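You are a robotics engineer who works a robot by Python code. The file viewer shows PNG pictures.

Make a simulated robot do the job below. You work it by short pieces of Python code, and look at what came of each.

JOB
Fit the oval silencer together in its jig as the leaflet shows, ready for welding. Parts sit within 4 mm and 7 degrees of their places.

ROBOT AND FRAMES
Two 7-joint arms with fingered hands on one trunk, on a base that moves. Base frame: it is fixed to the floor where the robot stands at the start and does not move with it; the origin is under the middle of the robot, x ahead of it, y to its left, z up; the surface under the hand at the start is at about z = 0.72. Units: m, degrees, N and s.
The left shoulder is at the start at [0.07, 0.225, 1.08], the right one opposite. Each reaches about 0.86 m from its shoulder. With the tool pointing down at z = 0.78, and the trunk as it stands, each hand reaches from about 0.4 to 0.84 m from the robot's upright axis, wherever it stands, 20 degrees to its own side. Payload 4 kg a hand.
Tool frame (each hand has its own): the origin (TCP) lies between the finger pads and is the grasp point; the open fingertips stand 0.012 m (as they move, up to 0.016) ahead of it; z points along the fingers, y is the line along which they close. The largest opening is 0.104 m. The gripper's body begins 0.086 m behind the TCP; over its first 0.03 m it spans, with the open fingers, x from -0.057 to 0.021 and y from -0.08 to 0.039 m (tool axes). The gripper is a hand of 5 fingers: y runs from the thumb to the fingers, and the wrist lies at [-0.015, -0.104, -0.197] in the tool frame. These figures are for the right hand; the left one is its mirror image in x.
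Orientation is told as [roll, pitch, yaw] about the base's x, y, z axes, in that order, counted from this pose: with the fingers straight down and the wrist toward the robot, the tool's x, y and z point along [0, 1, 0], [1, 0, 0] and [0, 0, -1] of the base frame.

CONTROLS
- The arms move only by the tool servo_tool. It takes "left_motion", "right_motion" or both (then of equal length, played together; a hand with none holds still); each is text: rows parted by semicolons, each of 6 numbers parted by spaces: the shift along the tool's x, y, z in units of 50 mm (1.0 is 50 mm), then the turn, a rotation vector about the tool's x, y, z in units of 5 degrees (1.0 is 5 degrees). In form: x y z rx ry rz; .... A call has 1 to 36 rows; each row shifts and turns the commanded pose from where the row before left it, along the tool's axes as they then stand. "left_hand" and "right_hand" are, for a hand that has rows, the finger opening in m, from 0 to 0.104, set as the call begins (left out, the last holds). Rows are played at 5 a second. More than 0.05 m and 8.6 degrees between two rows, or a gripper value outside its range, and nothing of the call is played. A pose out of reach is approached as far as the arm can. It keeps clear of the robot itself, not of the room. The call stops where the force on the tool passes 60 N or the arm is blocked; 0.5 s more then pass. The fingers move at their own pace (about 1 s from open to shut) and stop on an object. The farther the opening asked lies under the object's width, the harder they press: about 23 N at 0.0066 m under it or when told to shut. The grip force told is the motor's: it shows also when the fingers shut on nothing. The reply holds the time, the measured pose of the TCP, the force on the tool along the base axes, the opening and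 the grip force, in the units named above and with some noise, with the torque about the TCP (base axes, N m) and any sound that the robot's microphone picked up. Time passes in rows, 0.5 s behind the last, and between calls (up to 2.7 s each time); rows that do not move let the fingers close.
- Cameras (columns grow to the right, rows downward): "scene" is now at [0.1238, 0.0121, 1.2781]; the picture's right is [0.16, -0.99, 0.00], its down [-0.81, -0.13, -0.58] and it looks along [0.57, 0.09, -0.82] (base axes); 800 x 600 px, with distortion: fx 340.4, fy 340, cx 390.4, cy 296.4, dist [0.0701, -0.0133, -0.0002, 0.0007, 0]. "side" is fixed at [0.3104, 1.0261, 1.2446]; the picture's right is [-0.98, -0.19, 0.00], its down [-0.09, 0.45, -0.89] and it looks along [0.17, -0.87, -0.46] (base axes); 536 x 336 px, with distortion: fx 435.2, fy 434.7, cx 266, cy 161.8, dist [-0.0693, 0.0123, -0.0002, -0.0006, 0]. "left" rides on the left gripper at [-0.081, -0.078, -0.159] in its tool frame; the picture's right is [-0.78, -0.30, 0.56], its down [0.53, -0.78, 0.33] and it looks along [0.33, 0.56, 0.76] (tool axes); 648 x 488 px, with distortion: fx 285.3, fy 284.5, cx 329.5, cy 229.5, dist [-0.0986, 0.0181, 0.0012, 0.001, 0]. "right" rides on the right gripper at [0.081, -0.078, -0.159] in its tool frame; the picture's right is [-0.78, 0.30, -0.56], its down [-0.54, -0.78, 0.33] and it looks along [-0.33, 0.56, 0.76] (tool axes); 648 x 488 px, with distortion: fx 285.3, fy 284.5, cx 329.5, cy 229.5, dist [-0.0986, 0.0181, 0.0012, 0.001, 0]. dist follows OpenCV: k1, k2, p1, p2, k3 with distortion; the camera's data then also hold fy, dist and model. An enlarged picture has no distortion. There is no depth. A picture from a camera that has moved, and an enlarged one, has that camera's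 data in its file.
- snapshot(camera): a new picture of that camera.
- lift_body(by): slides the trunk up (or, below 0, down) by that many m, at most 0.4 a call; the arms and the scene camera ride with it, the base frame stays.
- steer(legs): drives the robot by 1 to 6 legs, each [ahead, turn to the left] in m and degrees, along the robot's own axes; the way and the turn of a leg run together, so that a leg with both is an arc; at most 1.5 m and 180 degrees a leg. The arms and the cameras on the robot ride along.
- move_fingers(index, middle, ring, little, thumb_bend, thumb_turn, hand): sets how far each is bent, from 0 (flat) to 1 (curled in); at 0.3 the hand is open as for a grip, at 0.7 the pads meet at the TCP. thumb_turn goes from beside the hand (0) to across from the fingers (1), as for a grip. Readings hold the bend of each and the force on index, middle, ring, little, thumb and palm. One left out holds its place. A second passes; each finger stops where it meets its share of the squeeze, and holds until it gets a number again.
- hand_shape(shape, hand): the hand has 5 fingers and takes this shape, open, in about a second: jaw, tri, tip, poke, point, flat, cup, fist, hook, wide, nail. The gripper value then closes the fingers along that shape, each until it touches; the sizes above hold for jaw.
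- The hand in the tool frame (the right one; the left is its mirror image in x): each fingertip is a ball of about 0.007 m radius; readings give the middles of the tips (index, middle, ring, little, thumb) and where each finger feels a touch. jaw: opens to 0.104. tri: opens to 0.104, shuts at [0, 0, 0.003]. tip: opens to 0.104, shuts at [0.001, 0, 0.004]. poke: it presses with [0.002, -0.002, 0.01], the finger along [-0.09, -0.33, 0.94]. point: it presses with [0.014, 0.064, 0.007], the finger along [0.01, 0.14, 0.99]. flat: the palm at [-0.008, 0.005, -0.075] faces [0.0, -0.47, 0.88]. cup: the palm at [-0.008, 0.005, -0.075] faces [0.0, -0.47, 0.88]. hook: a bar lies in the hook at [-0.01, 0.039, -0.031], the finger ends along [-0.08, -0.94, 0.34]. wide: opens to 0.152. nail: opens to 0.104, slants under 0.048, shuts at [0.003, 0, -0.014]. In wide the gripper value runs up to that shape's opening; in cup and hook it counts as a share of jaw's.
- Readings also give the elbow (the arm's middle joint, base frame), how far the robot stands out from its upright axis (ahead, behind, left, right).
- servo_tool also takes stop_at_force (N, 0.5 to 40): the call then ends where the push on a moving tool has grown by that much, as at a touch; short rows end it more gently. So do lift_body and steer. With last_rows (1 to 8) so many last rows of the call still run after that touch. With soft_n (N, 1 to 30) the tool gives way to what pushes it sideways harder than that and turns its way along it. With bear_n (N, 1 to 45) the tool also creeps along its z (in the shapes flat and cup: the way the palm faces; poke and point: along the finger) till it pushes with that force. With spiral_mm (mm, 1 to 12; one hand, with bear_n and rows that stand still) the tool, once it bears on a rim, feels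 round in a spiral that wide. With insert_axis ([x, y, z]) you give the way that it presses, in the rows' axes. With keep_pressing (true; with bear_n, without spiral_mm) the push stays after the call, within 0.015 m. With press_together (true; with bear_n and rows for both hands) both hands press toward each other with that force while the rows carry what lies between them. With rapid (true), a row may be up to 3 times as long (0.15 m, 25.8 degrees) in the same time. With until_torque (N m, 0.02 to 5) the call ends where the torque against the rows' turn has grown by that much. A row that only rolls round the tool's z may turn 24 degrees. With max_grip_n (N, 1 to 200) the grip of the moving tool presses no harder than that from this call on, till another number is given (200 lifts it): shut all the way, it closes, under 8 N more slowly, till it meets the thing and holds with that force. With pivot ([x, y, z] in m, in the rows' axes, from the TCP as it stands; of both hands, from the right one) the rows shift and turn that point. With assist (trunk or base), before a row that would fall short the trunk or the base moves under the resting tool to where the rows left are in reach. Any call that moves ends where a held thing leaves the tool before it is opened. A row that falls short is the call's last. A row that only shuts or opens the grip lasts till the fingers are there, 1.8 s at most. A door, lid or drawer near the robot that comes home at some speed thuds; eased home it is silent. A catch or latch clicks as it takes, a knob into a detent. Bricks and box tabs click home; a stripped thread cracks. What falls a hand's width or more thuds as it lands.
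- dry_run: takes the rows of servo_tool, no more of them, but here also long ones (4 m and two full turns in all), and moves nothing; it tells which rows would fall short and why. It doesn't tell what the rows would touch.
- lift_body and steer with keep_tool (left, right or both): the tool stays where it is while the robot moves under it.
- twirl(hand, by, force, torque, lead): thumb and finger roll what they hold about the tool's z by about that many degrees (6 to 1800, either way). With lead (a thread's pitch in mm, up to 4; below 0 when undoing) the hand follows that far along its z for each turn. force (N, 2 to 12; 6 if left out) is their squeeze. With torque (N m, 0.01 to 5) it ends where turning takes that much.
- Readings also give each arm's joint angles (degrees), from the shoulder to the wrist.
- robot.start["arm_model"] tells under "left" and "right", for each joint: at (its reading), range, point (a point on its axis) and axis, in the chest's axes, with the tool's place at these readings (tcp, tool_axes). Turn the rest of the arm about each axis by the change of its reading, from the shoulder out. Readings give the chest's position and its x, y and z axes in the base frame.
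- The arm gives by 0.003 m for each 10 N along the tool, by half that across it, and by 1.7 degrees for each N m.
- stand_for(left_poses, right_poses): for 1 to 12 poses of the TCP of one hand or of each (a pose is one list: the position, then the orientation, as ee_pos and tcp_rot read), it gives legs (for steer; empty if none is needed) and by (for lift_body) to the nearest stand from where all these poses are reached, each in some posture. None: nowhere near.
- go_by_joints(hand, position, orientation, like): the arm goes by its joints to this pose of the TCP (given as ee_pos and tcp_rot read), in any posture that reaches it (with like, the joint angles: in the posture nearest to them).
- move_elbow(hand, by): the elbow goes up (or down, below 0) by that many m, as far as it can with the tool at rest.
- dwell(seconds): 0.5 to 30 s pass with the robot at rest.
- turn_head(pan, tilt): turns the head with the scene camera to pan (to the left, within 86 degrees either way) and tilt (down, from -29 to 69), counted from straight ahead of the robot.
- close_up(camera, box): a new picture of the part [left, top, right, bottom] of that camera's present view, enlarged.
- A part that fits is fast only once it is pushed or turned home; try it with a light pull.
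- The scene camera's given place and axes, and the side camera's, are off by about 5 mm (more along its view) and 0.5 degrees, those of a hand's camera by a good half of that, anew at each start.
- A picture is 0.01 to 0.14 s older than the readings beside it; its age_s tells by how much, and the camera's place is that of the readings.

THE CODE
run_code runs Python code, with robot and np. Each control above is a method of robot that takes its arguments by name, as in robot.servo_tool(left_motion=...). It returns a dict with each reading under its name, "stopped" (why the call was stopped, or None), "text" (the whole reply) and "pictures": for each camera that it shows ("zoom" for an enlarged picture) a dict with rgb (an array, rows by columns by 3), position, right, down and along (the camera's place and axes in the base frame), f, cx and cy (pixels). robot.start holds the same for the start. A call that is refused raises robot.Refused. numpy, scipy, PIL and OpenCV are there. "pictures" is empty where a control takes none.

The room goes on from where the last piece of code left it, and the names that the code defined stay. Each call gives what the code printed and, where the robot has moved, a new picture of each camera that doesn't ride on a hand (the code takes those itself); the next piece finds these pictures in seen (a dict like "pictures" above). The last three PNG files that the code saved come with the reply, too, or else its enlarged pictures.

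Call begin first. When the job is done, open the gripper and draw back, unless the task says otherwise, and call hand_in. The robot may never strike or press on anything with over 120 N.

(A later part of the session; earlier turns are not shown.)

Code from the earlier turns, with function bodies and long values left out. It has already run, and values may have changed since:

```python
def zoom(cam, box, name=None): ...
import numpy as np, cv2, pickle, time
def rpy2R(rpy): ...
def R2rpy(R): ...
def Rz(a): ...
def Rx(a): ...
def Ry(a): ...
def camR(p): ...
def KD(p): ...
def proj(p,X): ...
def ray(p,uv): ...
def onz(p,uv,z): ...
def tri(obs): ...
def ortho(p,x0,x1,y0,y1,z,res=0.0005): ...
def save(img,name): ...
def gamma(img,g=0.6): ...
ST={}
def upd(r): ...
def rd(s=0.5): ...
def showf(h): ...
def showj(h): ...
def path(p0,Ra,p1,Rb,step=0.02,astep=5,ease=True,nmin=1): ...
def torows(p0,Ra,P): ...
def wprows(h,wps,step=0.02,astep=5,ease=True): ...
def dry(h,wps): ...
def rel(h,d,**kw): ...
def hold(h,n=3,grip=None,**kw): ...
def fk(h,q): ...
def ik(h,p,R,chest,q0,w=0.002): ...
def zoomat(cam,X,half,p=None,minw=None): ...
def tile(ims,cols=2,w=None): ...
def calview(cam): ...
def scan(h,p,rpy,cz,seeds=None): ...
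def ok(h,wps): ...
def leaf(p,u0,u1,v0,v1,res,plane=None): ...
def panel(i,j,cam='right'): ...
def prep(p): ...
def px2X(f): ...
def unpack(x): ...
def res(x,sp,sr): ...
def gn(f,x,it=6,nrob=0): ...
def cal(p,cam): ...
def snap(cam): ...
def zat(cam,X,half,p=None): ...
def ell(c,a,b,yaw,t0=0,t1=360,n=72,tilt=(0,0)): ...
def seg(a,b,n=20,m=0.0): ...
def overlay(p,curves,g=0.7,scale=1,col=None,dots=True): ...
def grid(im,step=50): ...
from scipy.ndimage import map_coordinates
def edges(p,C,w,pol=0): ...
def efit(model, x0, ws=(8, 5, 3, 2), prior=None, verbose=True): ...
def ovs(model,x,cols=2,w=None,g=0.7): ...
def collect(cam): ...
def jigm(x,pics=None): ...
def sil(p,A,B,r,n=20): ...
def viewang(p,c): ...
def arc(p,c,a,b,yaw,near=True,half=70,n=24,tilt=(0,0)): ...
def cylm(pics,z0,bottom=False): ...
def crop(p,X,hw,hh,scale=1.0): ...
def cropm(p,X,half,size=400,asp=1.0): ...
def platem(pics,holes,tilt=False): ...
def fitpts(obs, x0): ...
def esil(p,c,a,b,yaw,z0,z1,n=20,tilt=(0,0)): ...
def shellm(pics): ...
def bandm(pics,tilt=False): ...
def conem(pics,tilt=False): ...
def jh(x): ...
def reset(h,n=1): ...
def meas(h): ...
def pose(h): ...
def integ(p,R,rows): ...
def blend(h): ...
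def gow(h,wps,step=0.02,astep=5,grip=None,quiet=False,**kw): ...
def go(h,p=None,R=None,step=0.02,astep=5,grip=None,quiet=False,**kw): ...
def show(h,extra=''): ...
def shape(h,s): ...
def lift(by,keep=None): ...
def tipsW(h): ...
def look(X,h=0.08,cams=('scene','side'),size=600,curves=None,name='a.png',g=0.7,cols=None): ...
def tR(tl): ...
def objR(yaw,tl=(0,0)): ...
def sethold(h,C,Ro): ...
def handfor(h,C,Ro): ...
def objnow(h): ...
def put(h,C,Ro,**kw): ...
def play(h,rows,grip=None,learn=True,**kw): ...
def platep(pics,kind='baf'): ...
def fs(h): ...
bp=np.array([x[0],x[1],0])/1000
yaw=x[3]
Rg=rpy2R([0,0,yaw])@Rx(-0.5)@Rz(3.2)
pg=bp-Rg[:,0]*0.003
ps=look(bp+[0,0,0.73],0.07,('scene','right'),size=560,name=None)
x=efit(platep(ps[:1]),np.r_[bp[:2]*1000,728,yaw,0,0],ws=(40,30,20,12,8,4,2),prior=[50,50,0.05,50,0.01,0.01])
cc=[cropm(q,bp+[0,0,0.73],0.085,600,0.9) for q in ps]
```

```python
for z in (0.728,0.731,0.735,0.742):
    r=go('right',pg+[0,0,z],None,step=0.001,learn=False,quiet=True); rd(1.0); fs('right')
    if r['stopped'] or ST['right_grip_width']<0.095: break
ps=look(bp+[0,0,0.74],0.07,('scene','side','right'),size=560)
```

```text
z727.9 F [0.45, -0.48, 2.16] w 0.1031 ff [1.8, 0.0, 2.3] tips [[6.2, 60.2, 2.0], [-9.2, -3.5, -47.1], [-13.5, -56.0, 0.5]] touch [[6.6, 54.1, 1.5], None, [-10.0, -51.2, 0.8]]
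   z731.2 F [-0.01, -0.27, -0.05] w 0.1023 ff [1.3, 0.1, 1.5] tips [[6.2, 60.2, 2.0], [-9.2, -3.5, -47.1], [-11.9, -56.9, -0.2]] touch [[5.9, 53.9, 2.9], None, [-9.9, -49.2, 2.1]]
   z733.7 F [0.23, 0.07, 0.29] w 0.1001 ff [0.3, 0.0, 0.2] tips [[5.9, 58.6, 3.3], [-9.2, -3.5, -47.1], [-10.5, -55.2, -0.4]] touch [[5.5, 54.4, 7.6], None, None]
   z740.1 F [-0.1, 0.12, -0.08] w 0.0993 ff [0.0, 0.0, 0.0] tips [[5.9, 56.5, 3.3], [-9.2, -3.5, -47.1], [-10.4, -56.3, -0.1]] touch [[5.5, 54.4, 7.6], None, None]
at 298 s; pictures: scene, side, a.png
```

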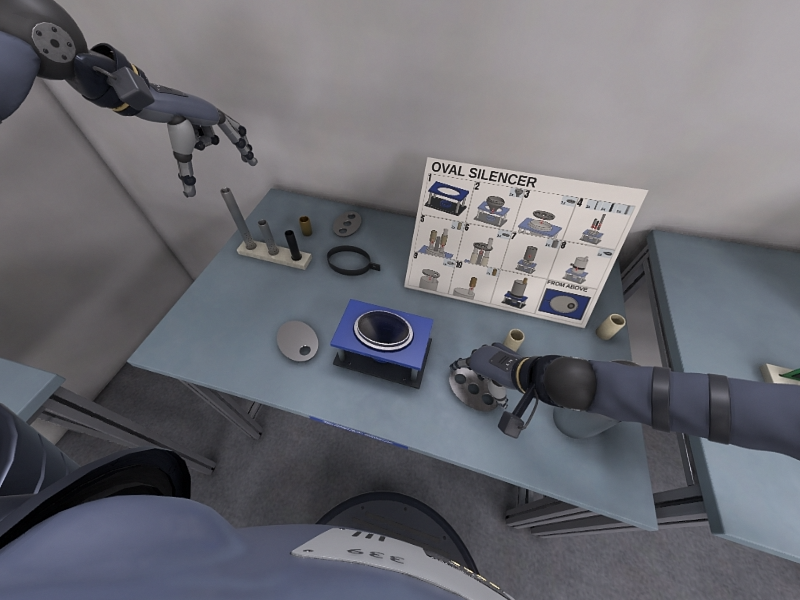

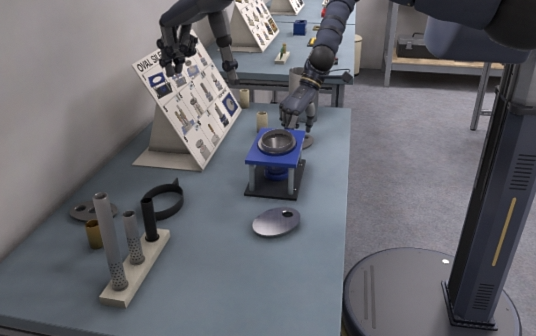

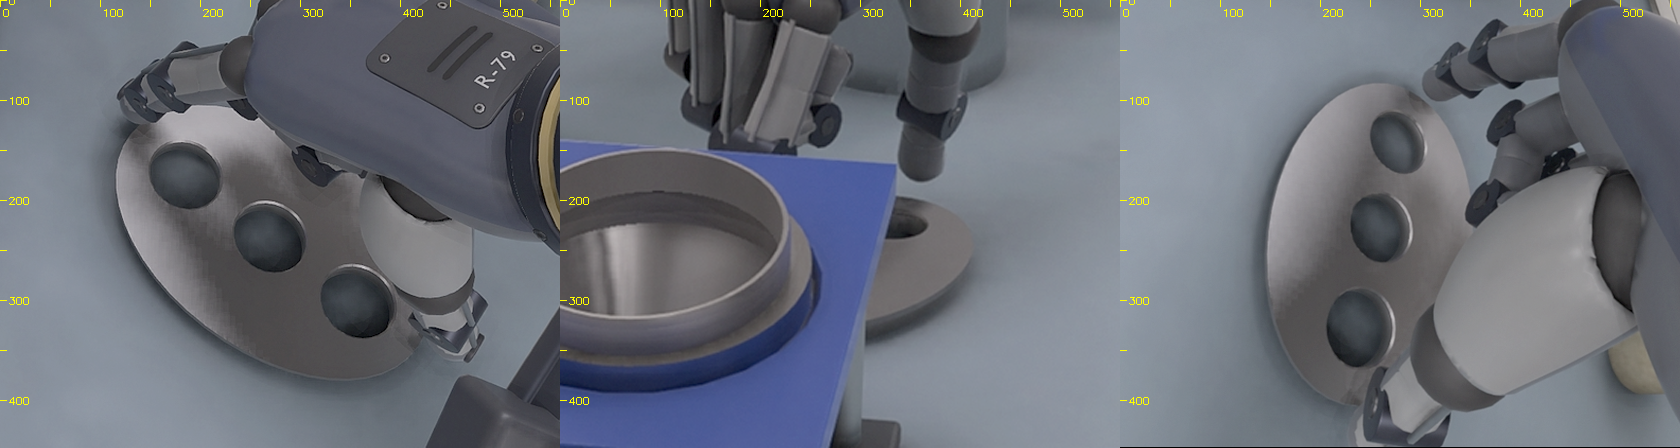

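```python
go('right',pg+[0,0,0.775],None,step=0.006,quiet=True)
upd(robot.move_fingers(hand='right',index=0.26,thumb_bend=0.24,thumb_turn=0.97)); fs('right')
hold('right',4,grip=0.104); print(ST['right_shape'],ST['right_bend']); fs('right')
shape('right','tip'); print(ST['right_shape'],ST['right_bend']); fs('right')
shape('right','nail'); print(ST['right_shape'],ST['right_bend']); fs('right')
shape('right','tip')
ps=look(bp+[0,0,0.73],0.07,('scene','right'),size=560,name=None)
x=efit(platep(ps[:1]),np.r_[x[:2],728,x[3],0,0],ws=(20,12,8,4,2),prior=[50,50,0.05,50,0.01,0.01]); B1=x
cc=[cropm(q,bp+[0,0,0.73],0.085,450,0.9) for q in ps]
save(ovs(platep(cc),x,2),'a.png')
```

```text
z774.1 F [0.07, -0.15, -0.07] w 0.1103 ff [0.0, 0.0, 0.1] tips [[7.3, 60.0, 1.3], [-9.2, -3.5, -47.1], [5.6, -65.0, 0.0]] touch [[5.5, 54.4, 7.6], None, None]
tip [0.32, 0.93, 0.95, 0.96, 0.28, 0.97]
   z774.2 F [-0.18, 0.04, -0.04] w 0.0991 ff [0.1, 0.1, 0.0] tips [[-0.6, 55.2, 2.9], [-9.2, -3.5, -47.1], [0.3, -60.5, 2.3]] touch [[5.5, 54.4, 7.6], None, None]
tip [0.32, 0.93, 0.95, 0.96, 0.28, 0.97]
   z774.2 F [-0.18, 0.04, -0.04] w 0.0991 ff [0.1, 0.0, 0.0] tips [[-0.6, 55.2, 2.9], [-9.2, -3.5, -47.1], [0.3, -60.5, 2.3]] touch [[5.5, 54.4, 7.6], None, None]
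nail [0.32, 0.93, 0.95, 0.96, 0.28, 0.97]
   z774.2 F [-0.18, 0.04, -0.04] w 0.0991 ff [0.0, 0.1, 0.0] tips [[-0.6, 55.2, 2.9], [-9.2, -3.5, -47.1], [0.3, -60.5, 2.3]] touch [[5.5, 54.4, 7.6], None, None]
fit [422.13 -72.14 728.    65.93   0.     0.  ] | sc 51/72 0.09, sc 11/28 0.17, sc 7/28 0.63, sc 20/28 0.20
at 305 s; pictures: scene, side, a.png
```

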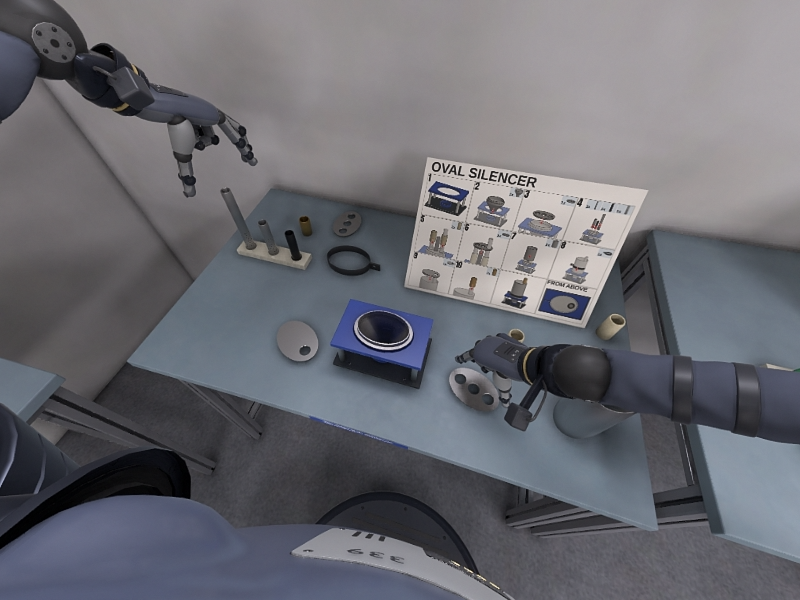

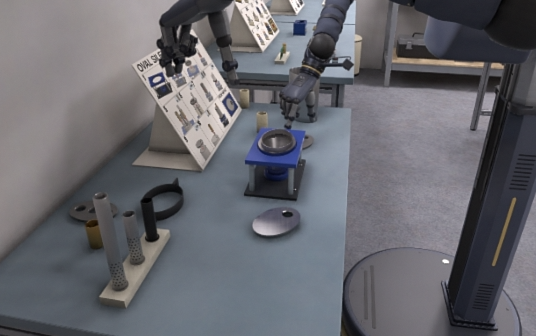

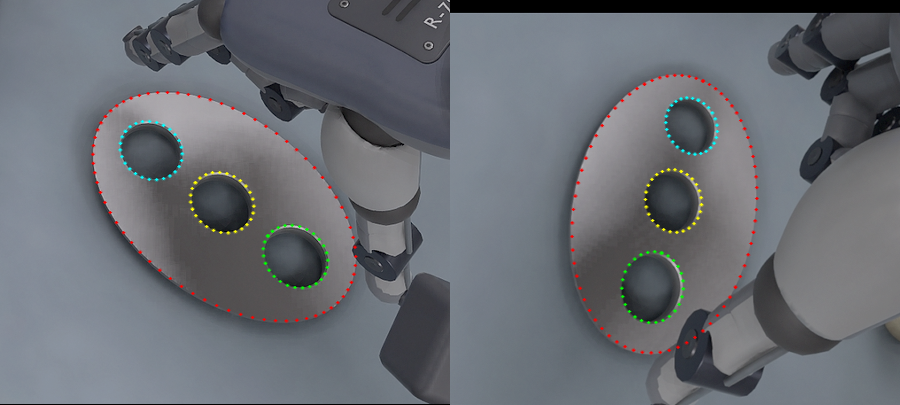

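```python
def endgrip(h,C,yaw,grip=12,zt=0.7262):
    shape(h,'tip'); upd(robot.move_fingers(hand=h,index=0.26,thumb_bend=0.24)); fs(h)
    Rg=rpy2R([0,0,yaw])@Rx(-0.5); pg=np.array([C[0],C[1],0])+Rg[:,1]*0.0005; pg[2]=0
    go(h,pg+[0,0,0.75],Rg,step=0.008,quiet=True); go(h,pg+[0,0,0.738],Rg,step=0.005,quiet=True)
    go(h,pg+[0,0,zt],Rg,step=0.0015,quiet=True,learn=False); rd(); fs(h)
    hold(h,8,grip=0.09,max_grip_n=grip); rd(); fs(h)
    return pg,Rg
pg,Rg=endgrip('right',B1[:2]/1000,B1[3])
for z in (0.729,0.732,0.736,0.742):
    r=go('right',pg+[0,0,z],None,step=0.001,learn=False,quiet=True); rd(1.0); fs('right')
    if r['stopped'] or ST['right_grip_width']<0.095: break
ps=look(bp+[0,0,0.74],0.07,('scene','side','right'),size=500)
```

```text
z774.2 F [0.19, 0.16, -0.13] w 0.1046 ff [0.0, 0.1, 0.0] tips [[5.7, 55.5, 4.1], [-9.2, -3.5, -47.1], [-0.1, -65.4, 0.7]] touch [[5.5, 54.4, 7.6], None, None]
   z727.2 F [-0.15, 0.73, 0.76] w 0.1145 ff [0.6, 0.0, 0.4] tips [[6.2, 62.8, 1.1], [-9.2, -3.5, -47.1], [-1.0, -65.6, -1.3]] touch [[5.4, 62.9, 6.7], None, [-1.4, -66.0, 6.3]]
   z729.8 F [-1.27, 0.38, 5.61] w 0.1003 ff [13.6, 0.0, 13.9] tips [[0.1, 55.7, 2.9], [-9.2, -2.5, -59.1], [-1.9, -61.1, 1.2]] touch [[1.3, 50.9, 1.9], None, [-1.4, -54.3, 0.9]]
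   z731.9 F [-0.83, 0.71, 3.28] w 0.0995 ff [13.1, 0.1, 12.9] tips [[2.2, 56.3, 3.2], [-9.2, -2.5, -59.1], [-2.0, -58.7, 1.5]] touch [[0.4, 52.1, 3.3], None, [-1.1, -53.8, 1.6]]
r [423.6, -70.4, 738.1] [-0.3, -0.6, 66.3] F [-1.6, 0.0, 13.5] T [-0.13, 0.03, 0.12] w 0.0927 g 9.8 e [1.3 1.3 6.1] 0.5deg
   z737.8 F [-0.2, -1.02, 12.7] w 0.0907 ff [6.2, 0.0, 7.3] tips [[1.5, 46.3, 5.9], [-9.7, -1.6, -58.4], [-2.9, -48.8, 4.7]] touch [[0.6, 45.2, 10.2], None, [-2.8, -49.6, 8.8]]
at 320 s; pictures: scene, side, a.png
```

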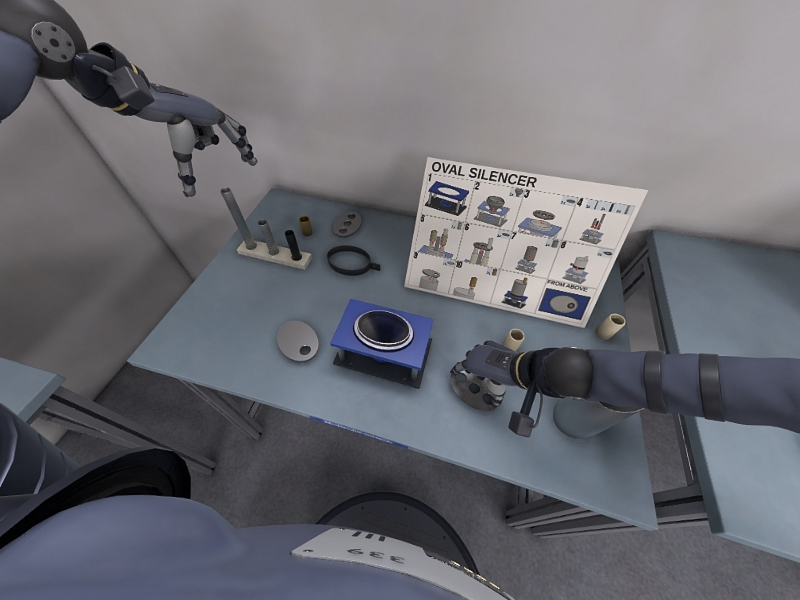

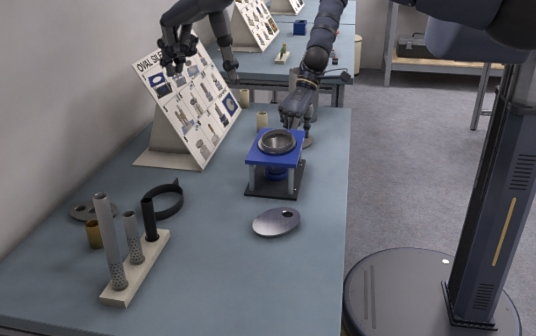

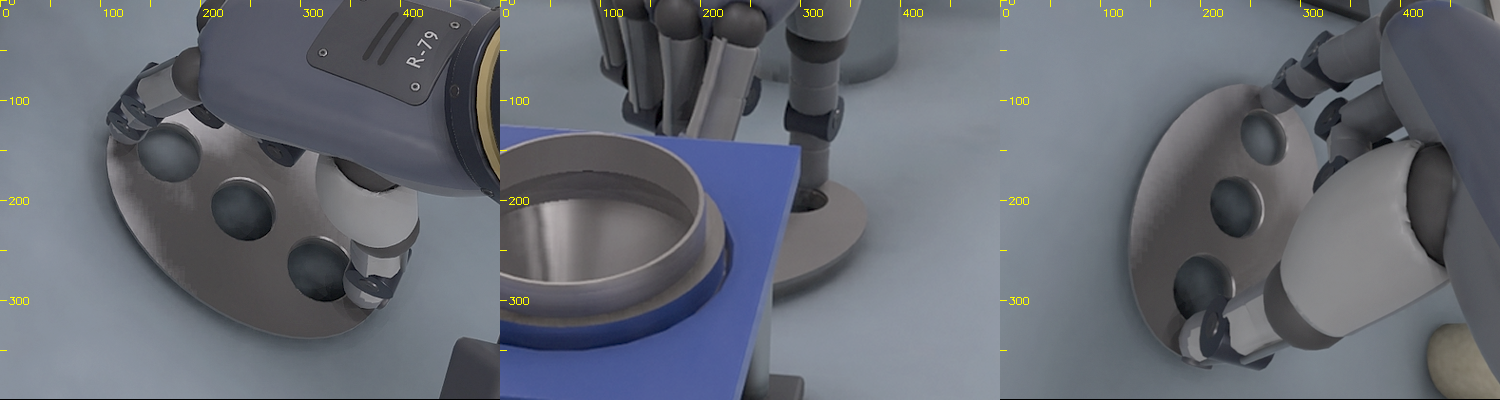

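```python
go('right',pg+[0,0,0.7352],None,step=0.001,learn=False,quiet=True); rd(); fs('right')
ps=look(bp+[0,0,0.73],0.07,('scene',),name=None); x0=efit(platep(ps),np.r_[B1[:2],728,B1[3],0,0],ws=(12,8,4,2),prior=[50,50,0.05,50,0.01,0.01])
for d in (0.001,0.001,0.002,0.004):
    rel('right',[-d,0,0],step=0.001,learn=False,quiet=True); print(d,ST['right_ft_force'],[rd(1.0)['right_mean force'] for i in range(3)])
ps=look(bp+[0,0,0.73],0.07,('scene',),name=None); x=efit(platep(ps),x0+[-4,0,0,0,0,0],ws=(20,12,8,4,2),prior=[50,50,0.05,50,0.01,0.01]); fs('right')
save(ovs(platep(ps),x,1,500),'a.png')
```

```text
z737.9 F [0.6, 0.06, 5.98] w 0.0905 ff [2.3, 0.1, 3.9] tips [[0.0, 49.4, 4.8], [-9.0, -4.0, -49.7], [-2.2, -49.8, 3.8]] touch [[0.4, 49.1, 10.0], None, [-2.3, -49.7, 10.6]]
fit [423.24 -72.69 728.    62.97   0.     0.  ] | sc 19/72 0.51, sc 7/28 0.37, sc 10/28 0.88, sc 13/28 0.31
0.001 [1.6, 0.2, 5.1] [[1.81, 0.15, 5.37], [1.65, 0.29, 5.56], [1.65, 0.27, 5.36]]
r [423.1, -71.8, 738.2] [-0.2, -0.3, 66.3] F [2.1, 1.6, 6.1] T [-0.17, -0.01, 0.06] w 0.0895 g 0.2 e [ 2.8 -0.1  3. ] 0.5deg
0.001 [2.1, 1.6, 6.1] [[2.11, 0.21, 6.14], [2.1, 0.07, 6.09], [2.0, 0.33, 6.19]]
r [421.1, -71.9, 738.1] [-0.2, -0.3, 66.2] F [2.1, 0.5, 6.2] T [-0.19, 0.03, 0.05] w 0.0895 g 0.6 e [ 2.8 -0.2  2.9] 0.4deg
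0.002 [2.1, 0.5, 6.2] [[2.3, 0.54, 6.51], [2.37, 0.25, 6.07], [2.17, 0.75, 6.23]]
0.004 [1.1, -0.8, 4.6] [[1.34, -0.23, 5.32], [1.38, -0.56, 4.9], [0.95, 0.06, 6.78]]
fit [421.16 -73.39 728.    62.85  -0.    -0.  ] | sc 32/72 0.17, sc 10/28 0.28, sc 3/28 1.58, sc 12/28 0.43
   z738.1 F [0.95, 0.06, 6.78] w 0.09 ff [4.4, 0.1, 2.9] tips [[-0.1, 44.2, 5.5], [-8.9, -2.9, -56.4], [-1.0, -48.9, 2.9]] touch [[-0.1, 43.6, 11.2], None, [-2.4, -49.5, 10.0]]
at 337 s; pictures: scene, side, a.png
```

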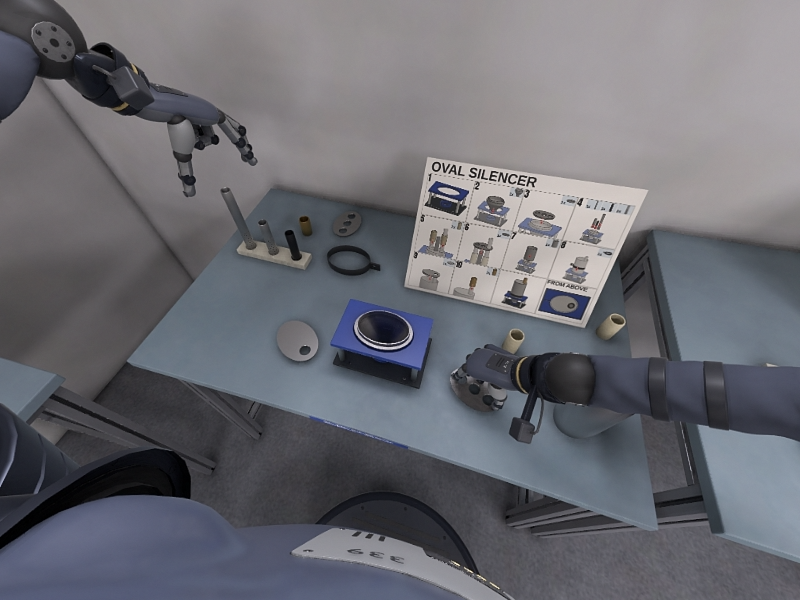

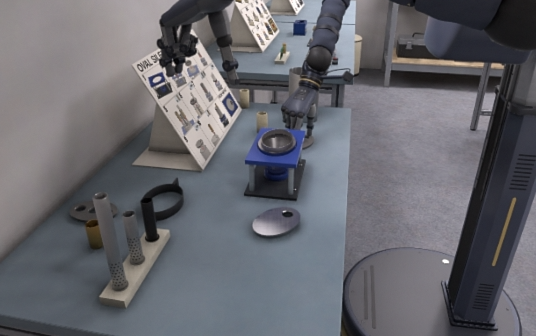

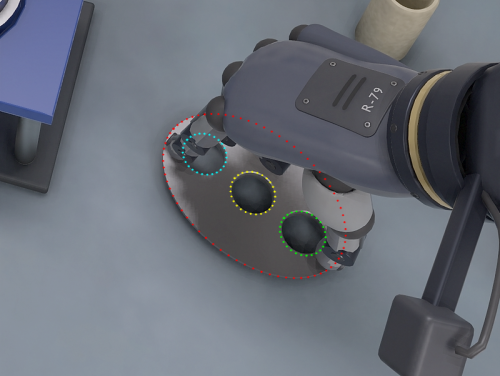

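```python
rel('right',[0,0,0.03],step=0.006,quiet=True); hold('right',3,grip=0.104)
ps=look(bp+[0,0,0.73],0.07,('scene',),name=None); B1=efit(platep(ps),x,ws=(12,8,4,2),prior=[50,50,0.05,50,0.01,0.01])
pg,Rg=endgrip('right',B1[:2]/1000,B1[3],grip=3,zt=0.7275)
for z in (0.7255,0.723,0.721,0.719,0.717):
    go('right',pg+[0,0,z],None,step=0.001,learn=False,quiet=True); rd(); fs('right')
    if ST['right_mean force'][2]>18: break
```

```text
STOPPED stopped in row 5 (right hand): the held thing left the tool; the commanded pose is now the
r [414.7, -72.9, 744.9] [0.0, -0.4, 66.0] F [0.4, 0.2, -0.4] T [-0.01, -0.01, -0.03] w 0.0929 g 0.0 e [  0.4  -1.2 -20.3] 0.1deg
fit [420.88 -73.4  728.    63.22  -0.    -0.  ] | sc 34/72 0.34, sc 8/28 0.28, sc 4/28 0.87, sc 12/28 0.28
   z745.1 F [0.18, -0.32, 0.07] w 0.1134 ff [0.0, 0.1, 0.1] tips [[5.1, 64.1, 0.4], [-8.5, -3.3, -47.3], [-0.4, -63.9, 0.6]] touch [[-0.1, 43.6, 11.2], None, [-2.4, -49.5, 10.0]]
   z728.1 F [0.19, 0.05, -0.04] w 0.1137 ff [0.1, 0.0, 0.1] tips [[5.1, 64.1, 0.4], [-8.5, -3.3, -47.3], [-0.4, -63.9, 0.6]] touch [[-0.1, 43.6, 11.2], None, [-2.4, -49.5, 10.0]]
   z728.1 F [-1.11, 0.56, 1.82] w 0.0905 ff [5.3, 0.0, 5.8] tips [[0.7, 56.3, 3.7], [-9.1, -4.6, -52.6], [-0.6, -59.2, 1.5]] touch [[-0.3, 51.9, 1.2], None, [-2.2, -55.2, 1.0]]
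   z727.6 F [-1.05, -0.2, 4.46] w 0.0904 ff [5.7, 0.1, 7.1] tips [[0.7, 56.3, 3.7], [-9.1, -4.6, -52.6], [-2.1, -60.4, 1.3]] touch [[0.3, 52.0, 2.0], None, [-1.8, -56.4, 2.0]]
r [420.7, -71.2, 726.8] [0.1, -0.7, 63.1] F [-2.2, 0.2, 9.6] T [-0.13, 0.08, -0.04] w 0.0964 g 3.0 e [-0.4  1.8  3.8] 0.3deg
   z726.8 F [-1.76, -0.01, 9.22] w 0.0963 ff [6.8, 0.0, 9.6] tips [[0.7, 56.3, 3.7], [-9.1, -4.6, -52.6], [-2.1, -60.4, 1.3]] touch [[1.4, 53.3, 3.1], None, [-2.7, -56.9, 1.3]]
r [420.9, -70.9, 726.6] [0.1, -0.7, 63.1] F [-2.1, -0.6, 14.4] T [-0.05, 0.01, -0.08] w 0.0964 g 2.7 e [-0.2  2.1  5.6] 0.3deg
   z726.6 F [-2.2, -1.28, 12.86] w 0.0964 ff [9.1, 0.0, 11.2] tips [[0.7, 56.3, 3.7], [-9.1, -4.6, -52.6], [-2.1, -60.4, 1.3]] touch [[0.9, 55.3, 3.5], None, [-2.9, -56.8, 1.7]]
r [420.0, -70.0, 727.9] [0.1, -0.9, 63.1] F [-1.5, -1.9, 16.9] T [-0.02, 0.0, 0.02] w 0.0963 g 2.7 e [-1.1  3.   8.9] 0.4deg
   z727.8 F [-0.97, -1.29, 16.7] w 0.0961 ff [11.2, 0.0, 11.1] tips [[-0.4, 55.6, 3.8], [-9.1, -4.6, -52.6], [-1.5, -62.1, 0.9]] touch [[1.9, 57.1, 6.0], None, [-1.8, -59.2, 3.7]]
r [420.4, -69.5, 725.7] [0.0, -1.2, 63.3] F [-1.5, -2.2, 22.5] T [0.04, 0.02, 0.04] w 0.096 g 2.9 e [-0.7  3.5  8.7] 0.7deg
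   z725.7 F [-1.49, -1.64, 21.28] w 0.096 ff [13.1, 0.0, 12.7] tips [[-0.3, 55.7, 2.8], [-9.1, -4.6, -52.6], [-1.8, -61.5, -0.4]] touch [[2.5, 57.7, 6.5], None, [-2.1, -59.3, 3.1]]
at 355 s; pictures: scene, side, 601_zoom.png
```

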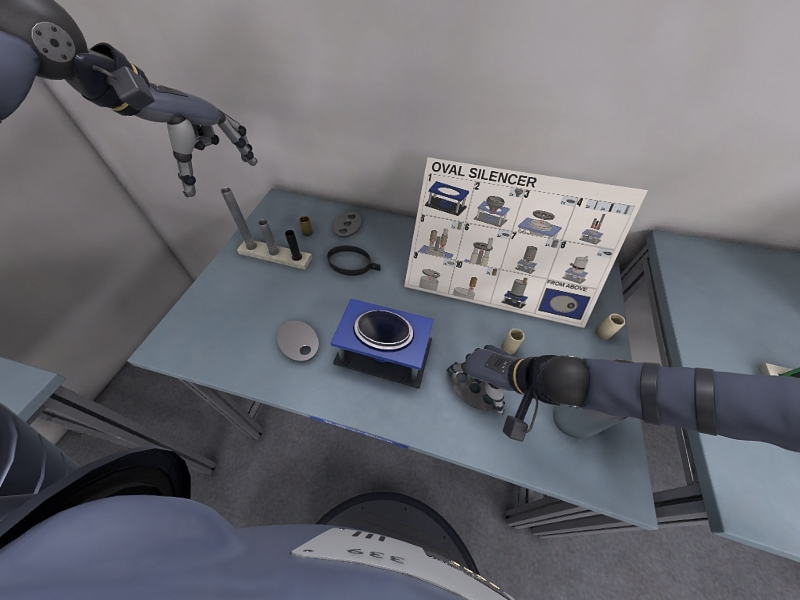

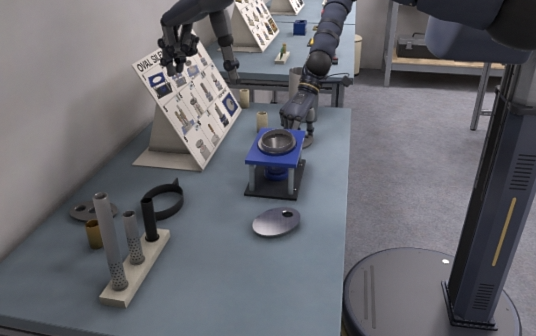

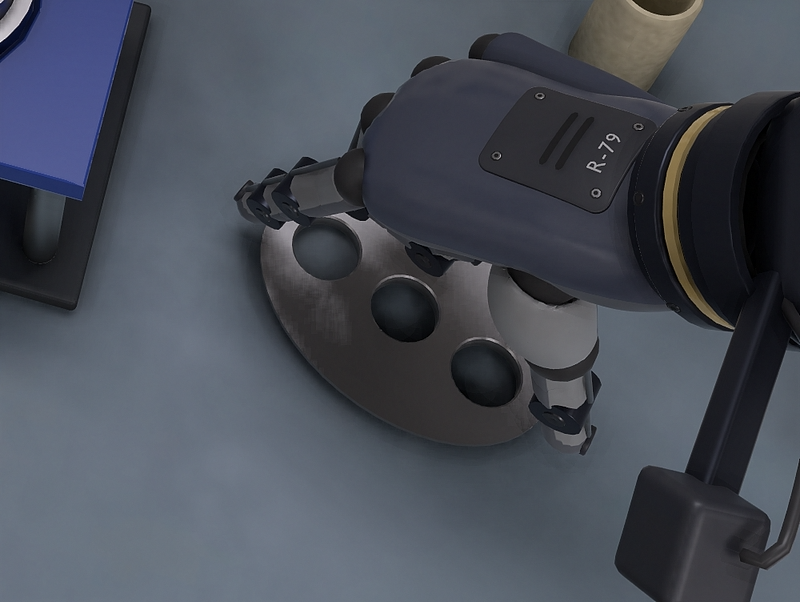

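```python
hold('right',6,grip=0.08,max_grip_n=7); rd(); fs('right')
r=go('right',pg+[0,0,0.742],None,step=0.004,learn=False,quiet=True); rd(1.0); fs('right'); rd(2.0); fs('right')
ps=look(bp+[0,0,0.74],0.07,('scene','side','right'),size=500)
```

```text
z725.8 F [-1.76, -1.65, 21.11] w 0.0947 ff [14.9, 0.0, 16.0] tips [[-0.3, 55.7, 2.8], [-9.0, -2.1, -58.1], [-2.4, -61.8, 0.9]] touch [[1.1, 55.8, 5.5], None, [-2.5, -58.3, 1.1]]
STOPPED stopped in row 9 (right hand): the held thing left the tool; the commanded pose is now the
   z739.4 F [-0.06, -0.17, -0.1] w 0.0785 ff [0.0, 0.0, 0.0] tips [[0.4, 47.6, 4.2], [-9.0, -4.4, -46.9], [0.2, -47.6, 3.0]] touch [[1.1, 55.8, 5.5], None, [-2.5, -58.3, 1.1]]
   z739.4 F [0.11, 0.01, -0.07] w 0.0785 ff [0.0, 0.0, 0.0] tips [[0.4, 47.6, 4.2], [-9.0, -4.4, -46.9], [0.2, -47.6, 3.0]] touch [[1.1, 55.8, 5.5], None, [-2.5, -58.3, 1.1]]
at 362 s; pictures: scene, side, a.png
```

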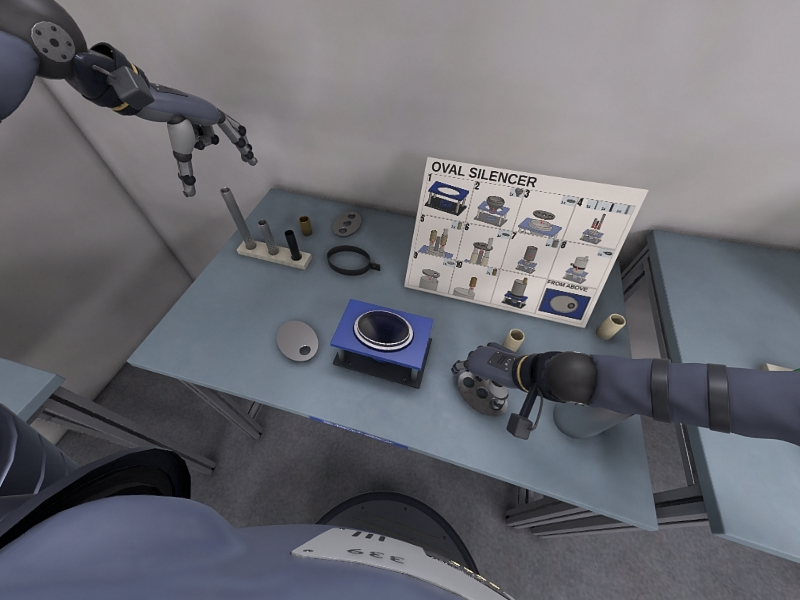

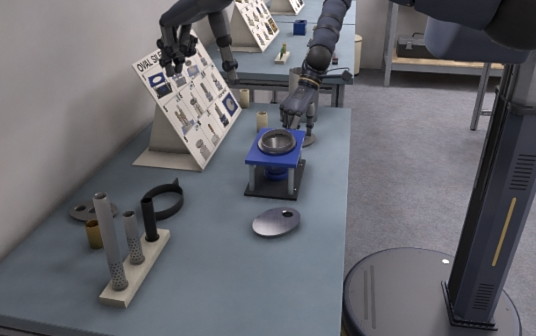

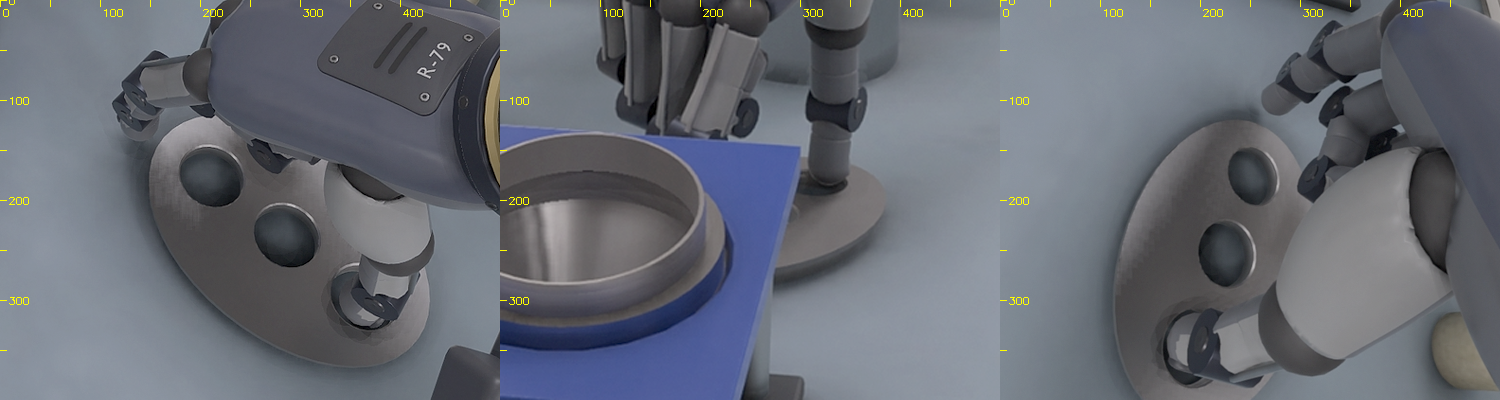

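```python
hold('right',3,grip=0.104); rel('right',[0,0,0.03],step=0.006,quiet=True)
def findplate(X0,yaw,kind='baf',cams=('scene',),z=728,rng=24,show_=True,h=0.08):
    ps=[zat(c,[X0[0]/1000,X0[1]/1000,z/1000],h) for c in cams]; m=platep(ps,kind); best=[]
    for p in ps:
        g=cv2.GaussianBlur(np.sqrt(p['rgb'].astype(np.float32).mean(2)+4)*16,(0,0),2.0); p['gm']=np.minimum(np.hypot(cv2.Sobel(g,-1,1,0),cv2.Sobel(g,-1,0,1)),15)
    for dy in (-12,-8,-4,0,4,8,12):
        M=m(np.r_[X0[:2],z,yaw+dy,0,0])
        for a in np.arange(-rng,rng+1,1.5):
            for b in np.arange(-rng,rng+1,1.5):
                s=0
                for p in ps:
                    uv=proj(p,np.concatenate([q[1][::2] for q in M if q[0] is p])+[a/1000,b/1000,0]); s+=map_coordinates(p['gm'],[uv[:,1],uv[:,0]],order=0).mean()
                best.append((s,a,b,dy))
    s,a,b,dy=max(best)
    x=efit(m,np.r_[X0[0]+a,X0[1]+b,z,yaw+dy,0,0],ws=(6,4,2),prior=[50,50,0.05,50,0.01,0.01])
    if show_: save(ovs(m,x,len(ps),420),'a.png')
    return x
B1=findplate(B1[:2]+[-3,-8],B1[3])
pg,Rg=endgrip('right',B1[:2]/1000,B1[3],grip=3,zt=0.7275)
go('right',pg+[0,0,0.717],None,step=0.001,learn=False,quiet=True); hold('right',6,grip=0.085,max_grip_n=18); rd(); fs('right')
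for z in (0.721,0.724,0.726,0.7275,0.729,0.7305,0.732,0.735,0.74):
    r=go('right',pg+[0,0,z],None,step=0.001,learn=False,quiet=True); rd(); print(z,end=''); fs('right')
    if r['stopped'] or ST['right_fingertips'][4][1]>-0.054: break
```

```text
fit [417.67 -88.74 728.    62.29  -0.    -0.  ] | sc 39/72 0.24, sc 7/28 0.39, sc 3/28 1.24, sc 18/28 0.16
   z769.7 F [0.09, -0.08, 0.11] w 0.1128 ff [0.2, 0.1, 0.0] tips [[6.7, 62.7, 0.5], [-9.0, -4.4, -46.9], [0.4, -64.3, 0.1]] touch [[1.1, 55.8, 5.5], None, [-2.5, -58.3, 1.1]]
   z727.9 F [-0.17, 0.04, 0.08] w 0.1114 ff [0.2, 0.0, 0.2] tips [[5.8, 62.0, 1.5], [-9.0, -4.4, -46.9], [0.4, -64.3, 0.1]] touch [[1.1, 55.8, 5.5], None, [-2.5, -58.3, 1.1]]
   z729.8 F [-0.48, 0.28, 1.68] w 0.1036 ff [3.3, 0.0, 3.6] tips [[2.1, 58.2, 3.0], [-8.7, -3.9, -52.3], [-2.0, -60.7, 0.4]] touch [[1.2, 52.0, 0.6], None, [-2.7, -54.8, 1.2]]
r [419.3, -87.0, 726.4] [0.0, -0.8, 62.2] F [-0.5, -1.0, 16.0] T [-0.14, 0.04, -0.1] w 0.103 g 3.1 e [1.4 1.3 9.4] 0.3deg
   z726.6 F [-1.71, -1.48, 18.86] w 0.0978 ff [11.4, 0.0, 14.6] tips [[1.0, 57.7, 3.0], [-9.3, -3.9, -53.8], [-2.4, -62.0, 0.6]] touch [[0.7, 55.7, 4.2], None, [-2.6, -59.0, 2.0]]
r [419.6, -87.1, 727.2] [-0.1, -0.5, 62.4] F [-1.7, -0.5, 10.4] T [-0.09, 0.03, 0.1] w 0.1019 g 10.7 e [1.7 1.2 6.2] 0.1deg
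0.721   z727.2 F [-2.11, -0.85, 11.02] w 0.1019 ff [11.6, 0.0, 13.1] tips [[1.0, 57.7, 3.0], [-8.8, -3.8, -55.3], [-1.7, -60.6, 0.8]] touch [[0.0, 51.4, 1.8], None, [-1.9, -56.0, 1.0]]
0.724   z727.0 F [-0.86, 0.22, 7.01] w 0.1019 ff [11.1, 0.0, 12.1] tips [[1.0, 57.7, 3.0], [-8.8, -3.8, -55.3], [-1.7, -59.7, 0.5]] touch [[0.8, 52.6, 1.3], None, [-1.6, -55.5, 0.7]]
0.726   z730.0 F [-1.13, 0.37, 4.51] w 0.0987 ff [17.3, 0.1, 17.3] tips [[1.5, 55.4, 2.7], [-8.5, -2.8, -57.8], [-2.3, -58.4, 1.0]] touch [[2.0, 51.0, 2.7], None, [-1.7, -54.3, 1.1]]
0.7275   z730.5 F [-1.21, 0.88, 3.89] w 0.0982 ff [16.8, 0.1, 16.3] tips [[0.4, 54.4, 4.0], [-8.6, -1.9, -58.6], [-2.3, -60.2, 2.2]] touch [[0.5, 51.1, 2.7], None, [-2.4, -54.5, 2.0]]
r [417.6, -85.4, 731.8] [0.2, -0.5, 62.2] F [-0.1, 0.9, 3.1] T [-0.06, 0.0, -0.02] w 0.0979 g 18.6 e [-0.3  2.9  2.8] 0.2deg
0.729   z731.9 F [-1.4, 1.19, 3.11] w 0.098 ff [16.3, 0.0, 15.9] tips [[0.4, 54.4, 4.0], [-8.6, -1.9, -58.6], [-2.3, -60.2, 2.2]] touch [[0.9, 51.2, 4.1], None, [-2.3, -54.6, 3.3]]
r [419.5, -86.8, 740.7] [0.0, -0.9, 62.2] F [-0.2, -0.9, 19.5] T [-0.21, 0.15, 0.01] w 0.0931 g 17.9 e [ 1.6  1.5 10.2] 0.4deg
0.7305   z741.1 F [-0.37, -1.83, 19.54] w 0.0913 ff [10.9, 0.0, 15.2] tips [[0.4, 36.7, 6.7], [-8.4, -3.4, -58.2], [-2.0, -40.8, 4.4]] touch [[2.7, 41.5, 12.4], None, [2.3, -47.3, 11.4]]
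at 391 s; pictures: scene, side, a.png
```

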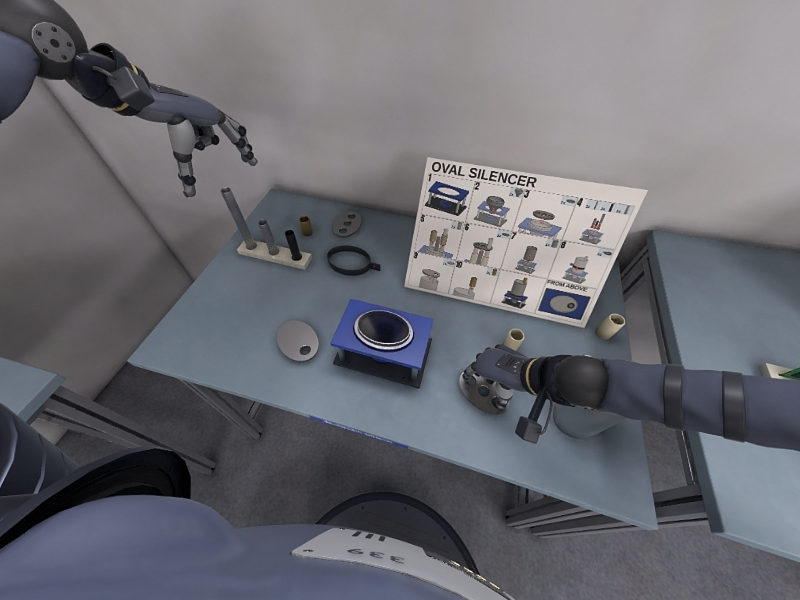

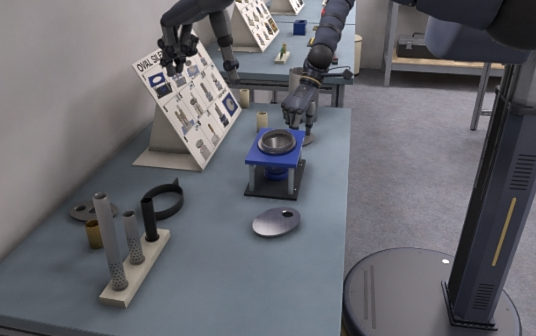

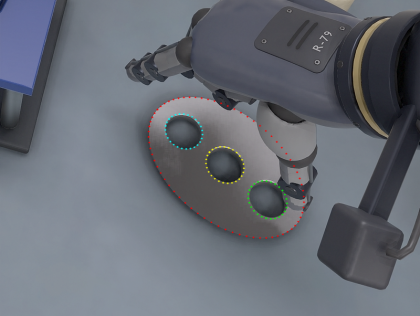

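```python
go('right',pg+[0,0,0.75],None,step=0.004,learn=False,quiet=True,grip=0.085); reset('right')
go('right',pg+[0,0,0.80],None,step=0.008); go('right',[0.47,-0.12,0.92],[0,0,60])
B1=findplate(B1[:2],B1[3],show_=False)
p=snap('scene')
ims=[]; TC={}
for k,X in {'FR':[0.305,-0.377,0.72],'FL':[0.305,0.64,0.72]}.items():
    z=zat('scene',X,0.06,p); TC[k]=z; ims.append(grid(gamma(ortho(z,X[0]-0.05,X[0]+0.05,X[1]-0.05,X[1]+0.05,0.72,0.00025))))
z=zat('scene',[0.305,-0.08,0.72],0.06,p); ims.append(grid(gamma(ortho(z,0.255,0.355,-0.13,-0.03,0.72,0.00025))))
save(tile(ims,3),'a.png')
for pp,yy in [([0.33,-0.09,0.73],0),([0.33,-0.09,0.73],90),([0.32,-0.36,0.73],-45),([0.32,-0.36,0.73],45),([0.32,-0.36,0.73],135)]:
    print(pp,yy,dry('right',[([pp[0],pp[1],0.92],[0,0,yy]),(pp,None)]).split('\n')[0][:260])
```

```text
STOPPED stopped in row 4 (right hand): the held thing left the tool; the commanded pose is now the
r [417.7, -90.3, 740.2] [0.0, -0.6, 62.2] F [-0.3, -0.1, -0.9] T [0.03, 0.0, 0.01] w 0.0734 g 0.0 e [-0.2 -2.  -9.8] 0.1deg
r [417.8, -87.2, 799.2] [0.0, -0.6, 62.2] F [0.3, -0.1, -0.1] T [-0.04, 0.01, 0.0] w 0.0835 g 0.0 e [-0.1  1.1 -0.8] 0.0deg
r [471.1, -119.5, 919.7] [0.4, 0.1, 59.9] F [0.2, -0.1, -0.2] T [0.01, -0.01, 0.0] w 0.0835 g 0.1 e [ 1.1  0.5 -0.3] 0.4deg
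fit [420.55 -92.01 728.    61.92   0.    -0.  ] | sc 57/72 0.08, sc 15/28 0.23, sc 15/28 0.14, sc 20/28 0.06
[0.33, -0.09, 0.73] 0 right hand would fall short: row 3, 4 (row 3: joint 4 at its end (1 is at the shoulder); short by 0.044 m and 18.0 degrees; another posture of the arm reaches the last pose; with assist the robot looks for a place from which the rows are in reach)
[0.33, -0.09, 0.73] 90 every row is in reach
[0.32, -0.36, 0.73] -45 right hand would fall short: row 3, 4, 5, 6 (row 3: joint 4 at its end (1 is at the shoulder); short by 0.019 m and 7.0 degrees; another posture of the arm reaches the last pose; with assist the robot looks for a place from which the rows are in reach)
[0.32, -0.36, 0.73] 45 every row is in reach
[0.32, -0.36, 0.73] 135 every row is in reach
at 397 s; pictures: scene, side, a.png
```

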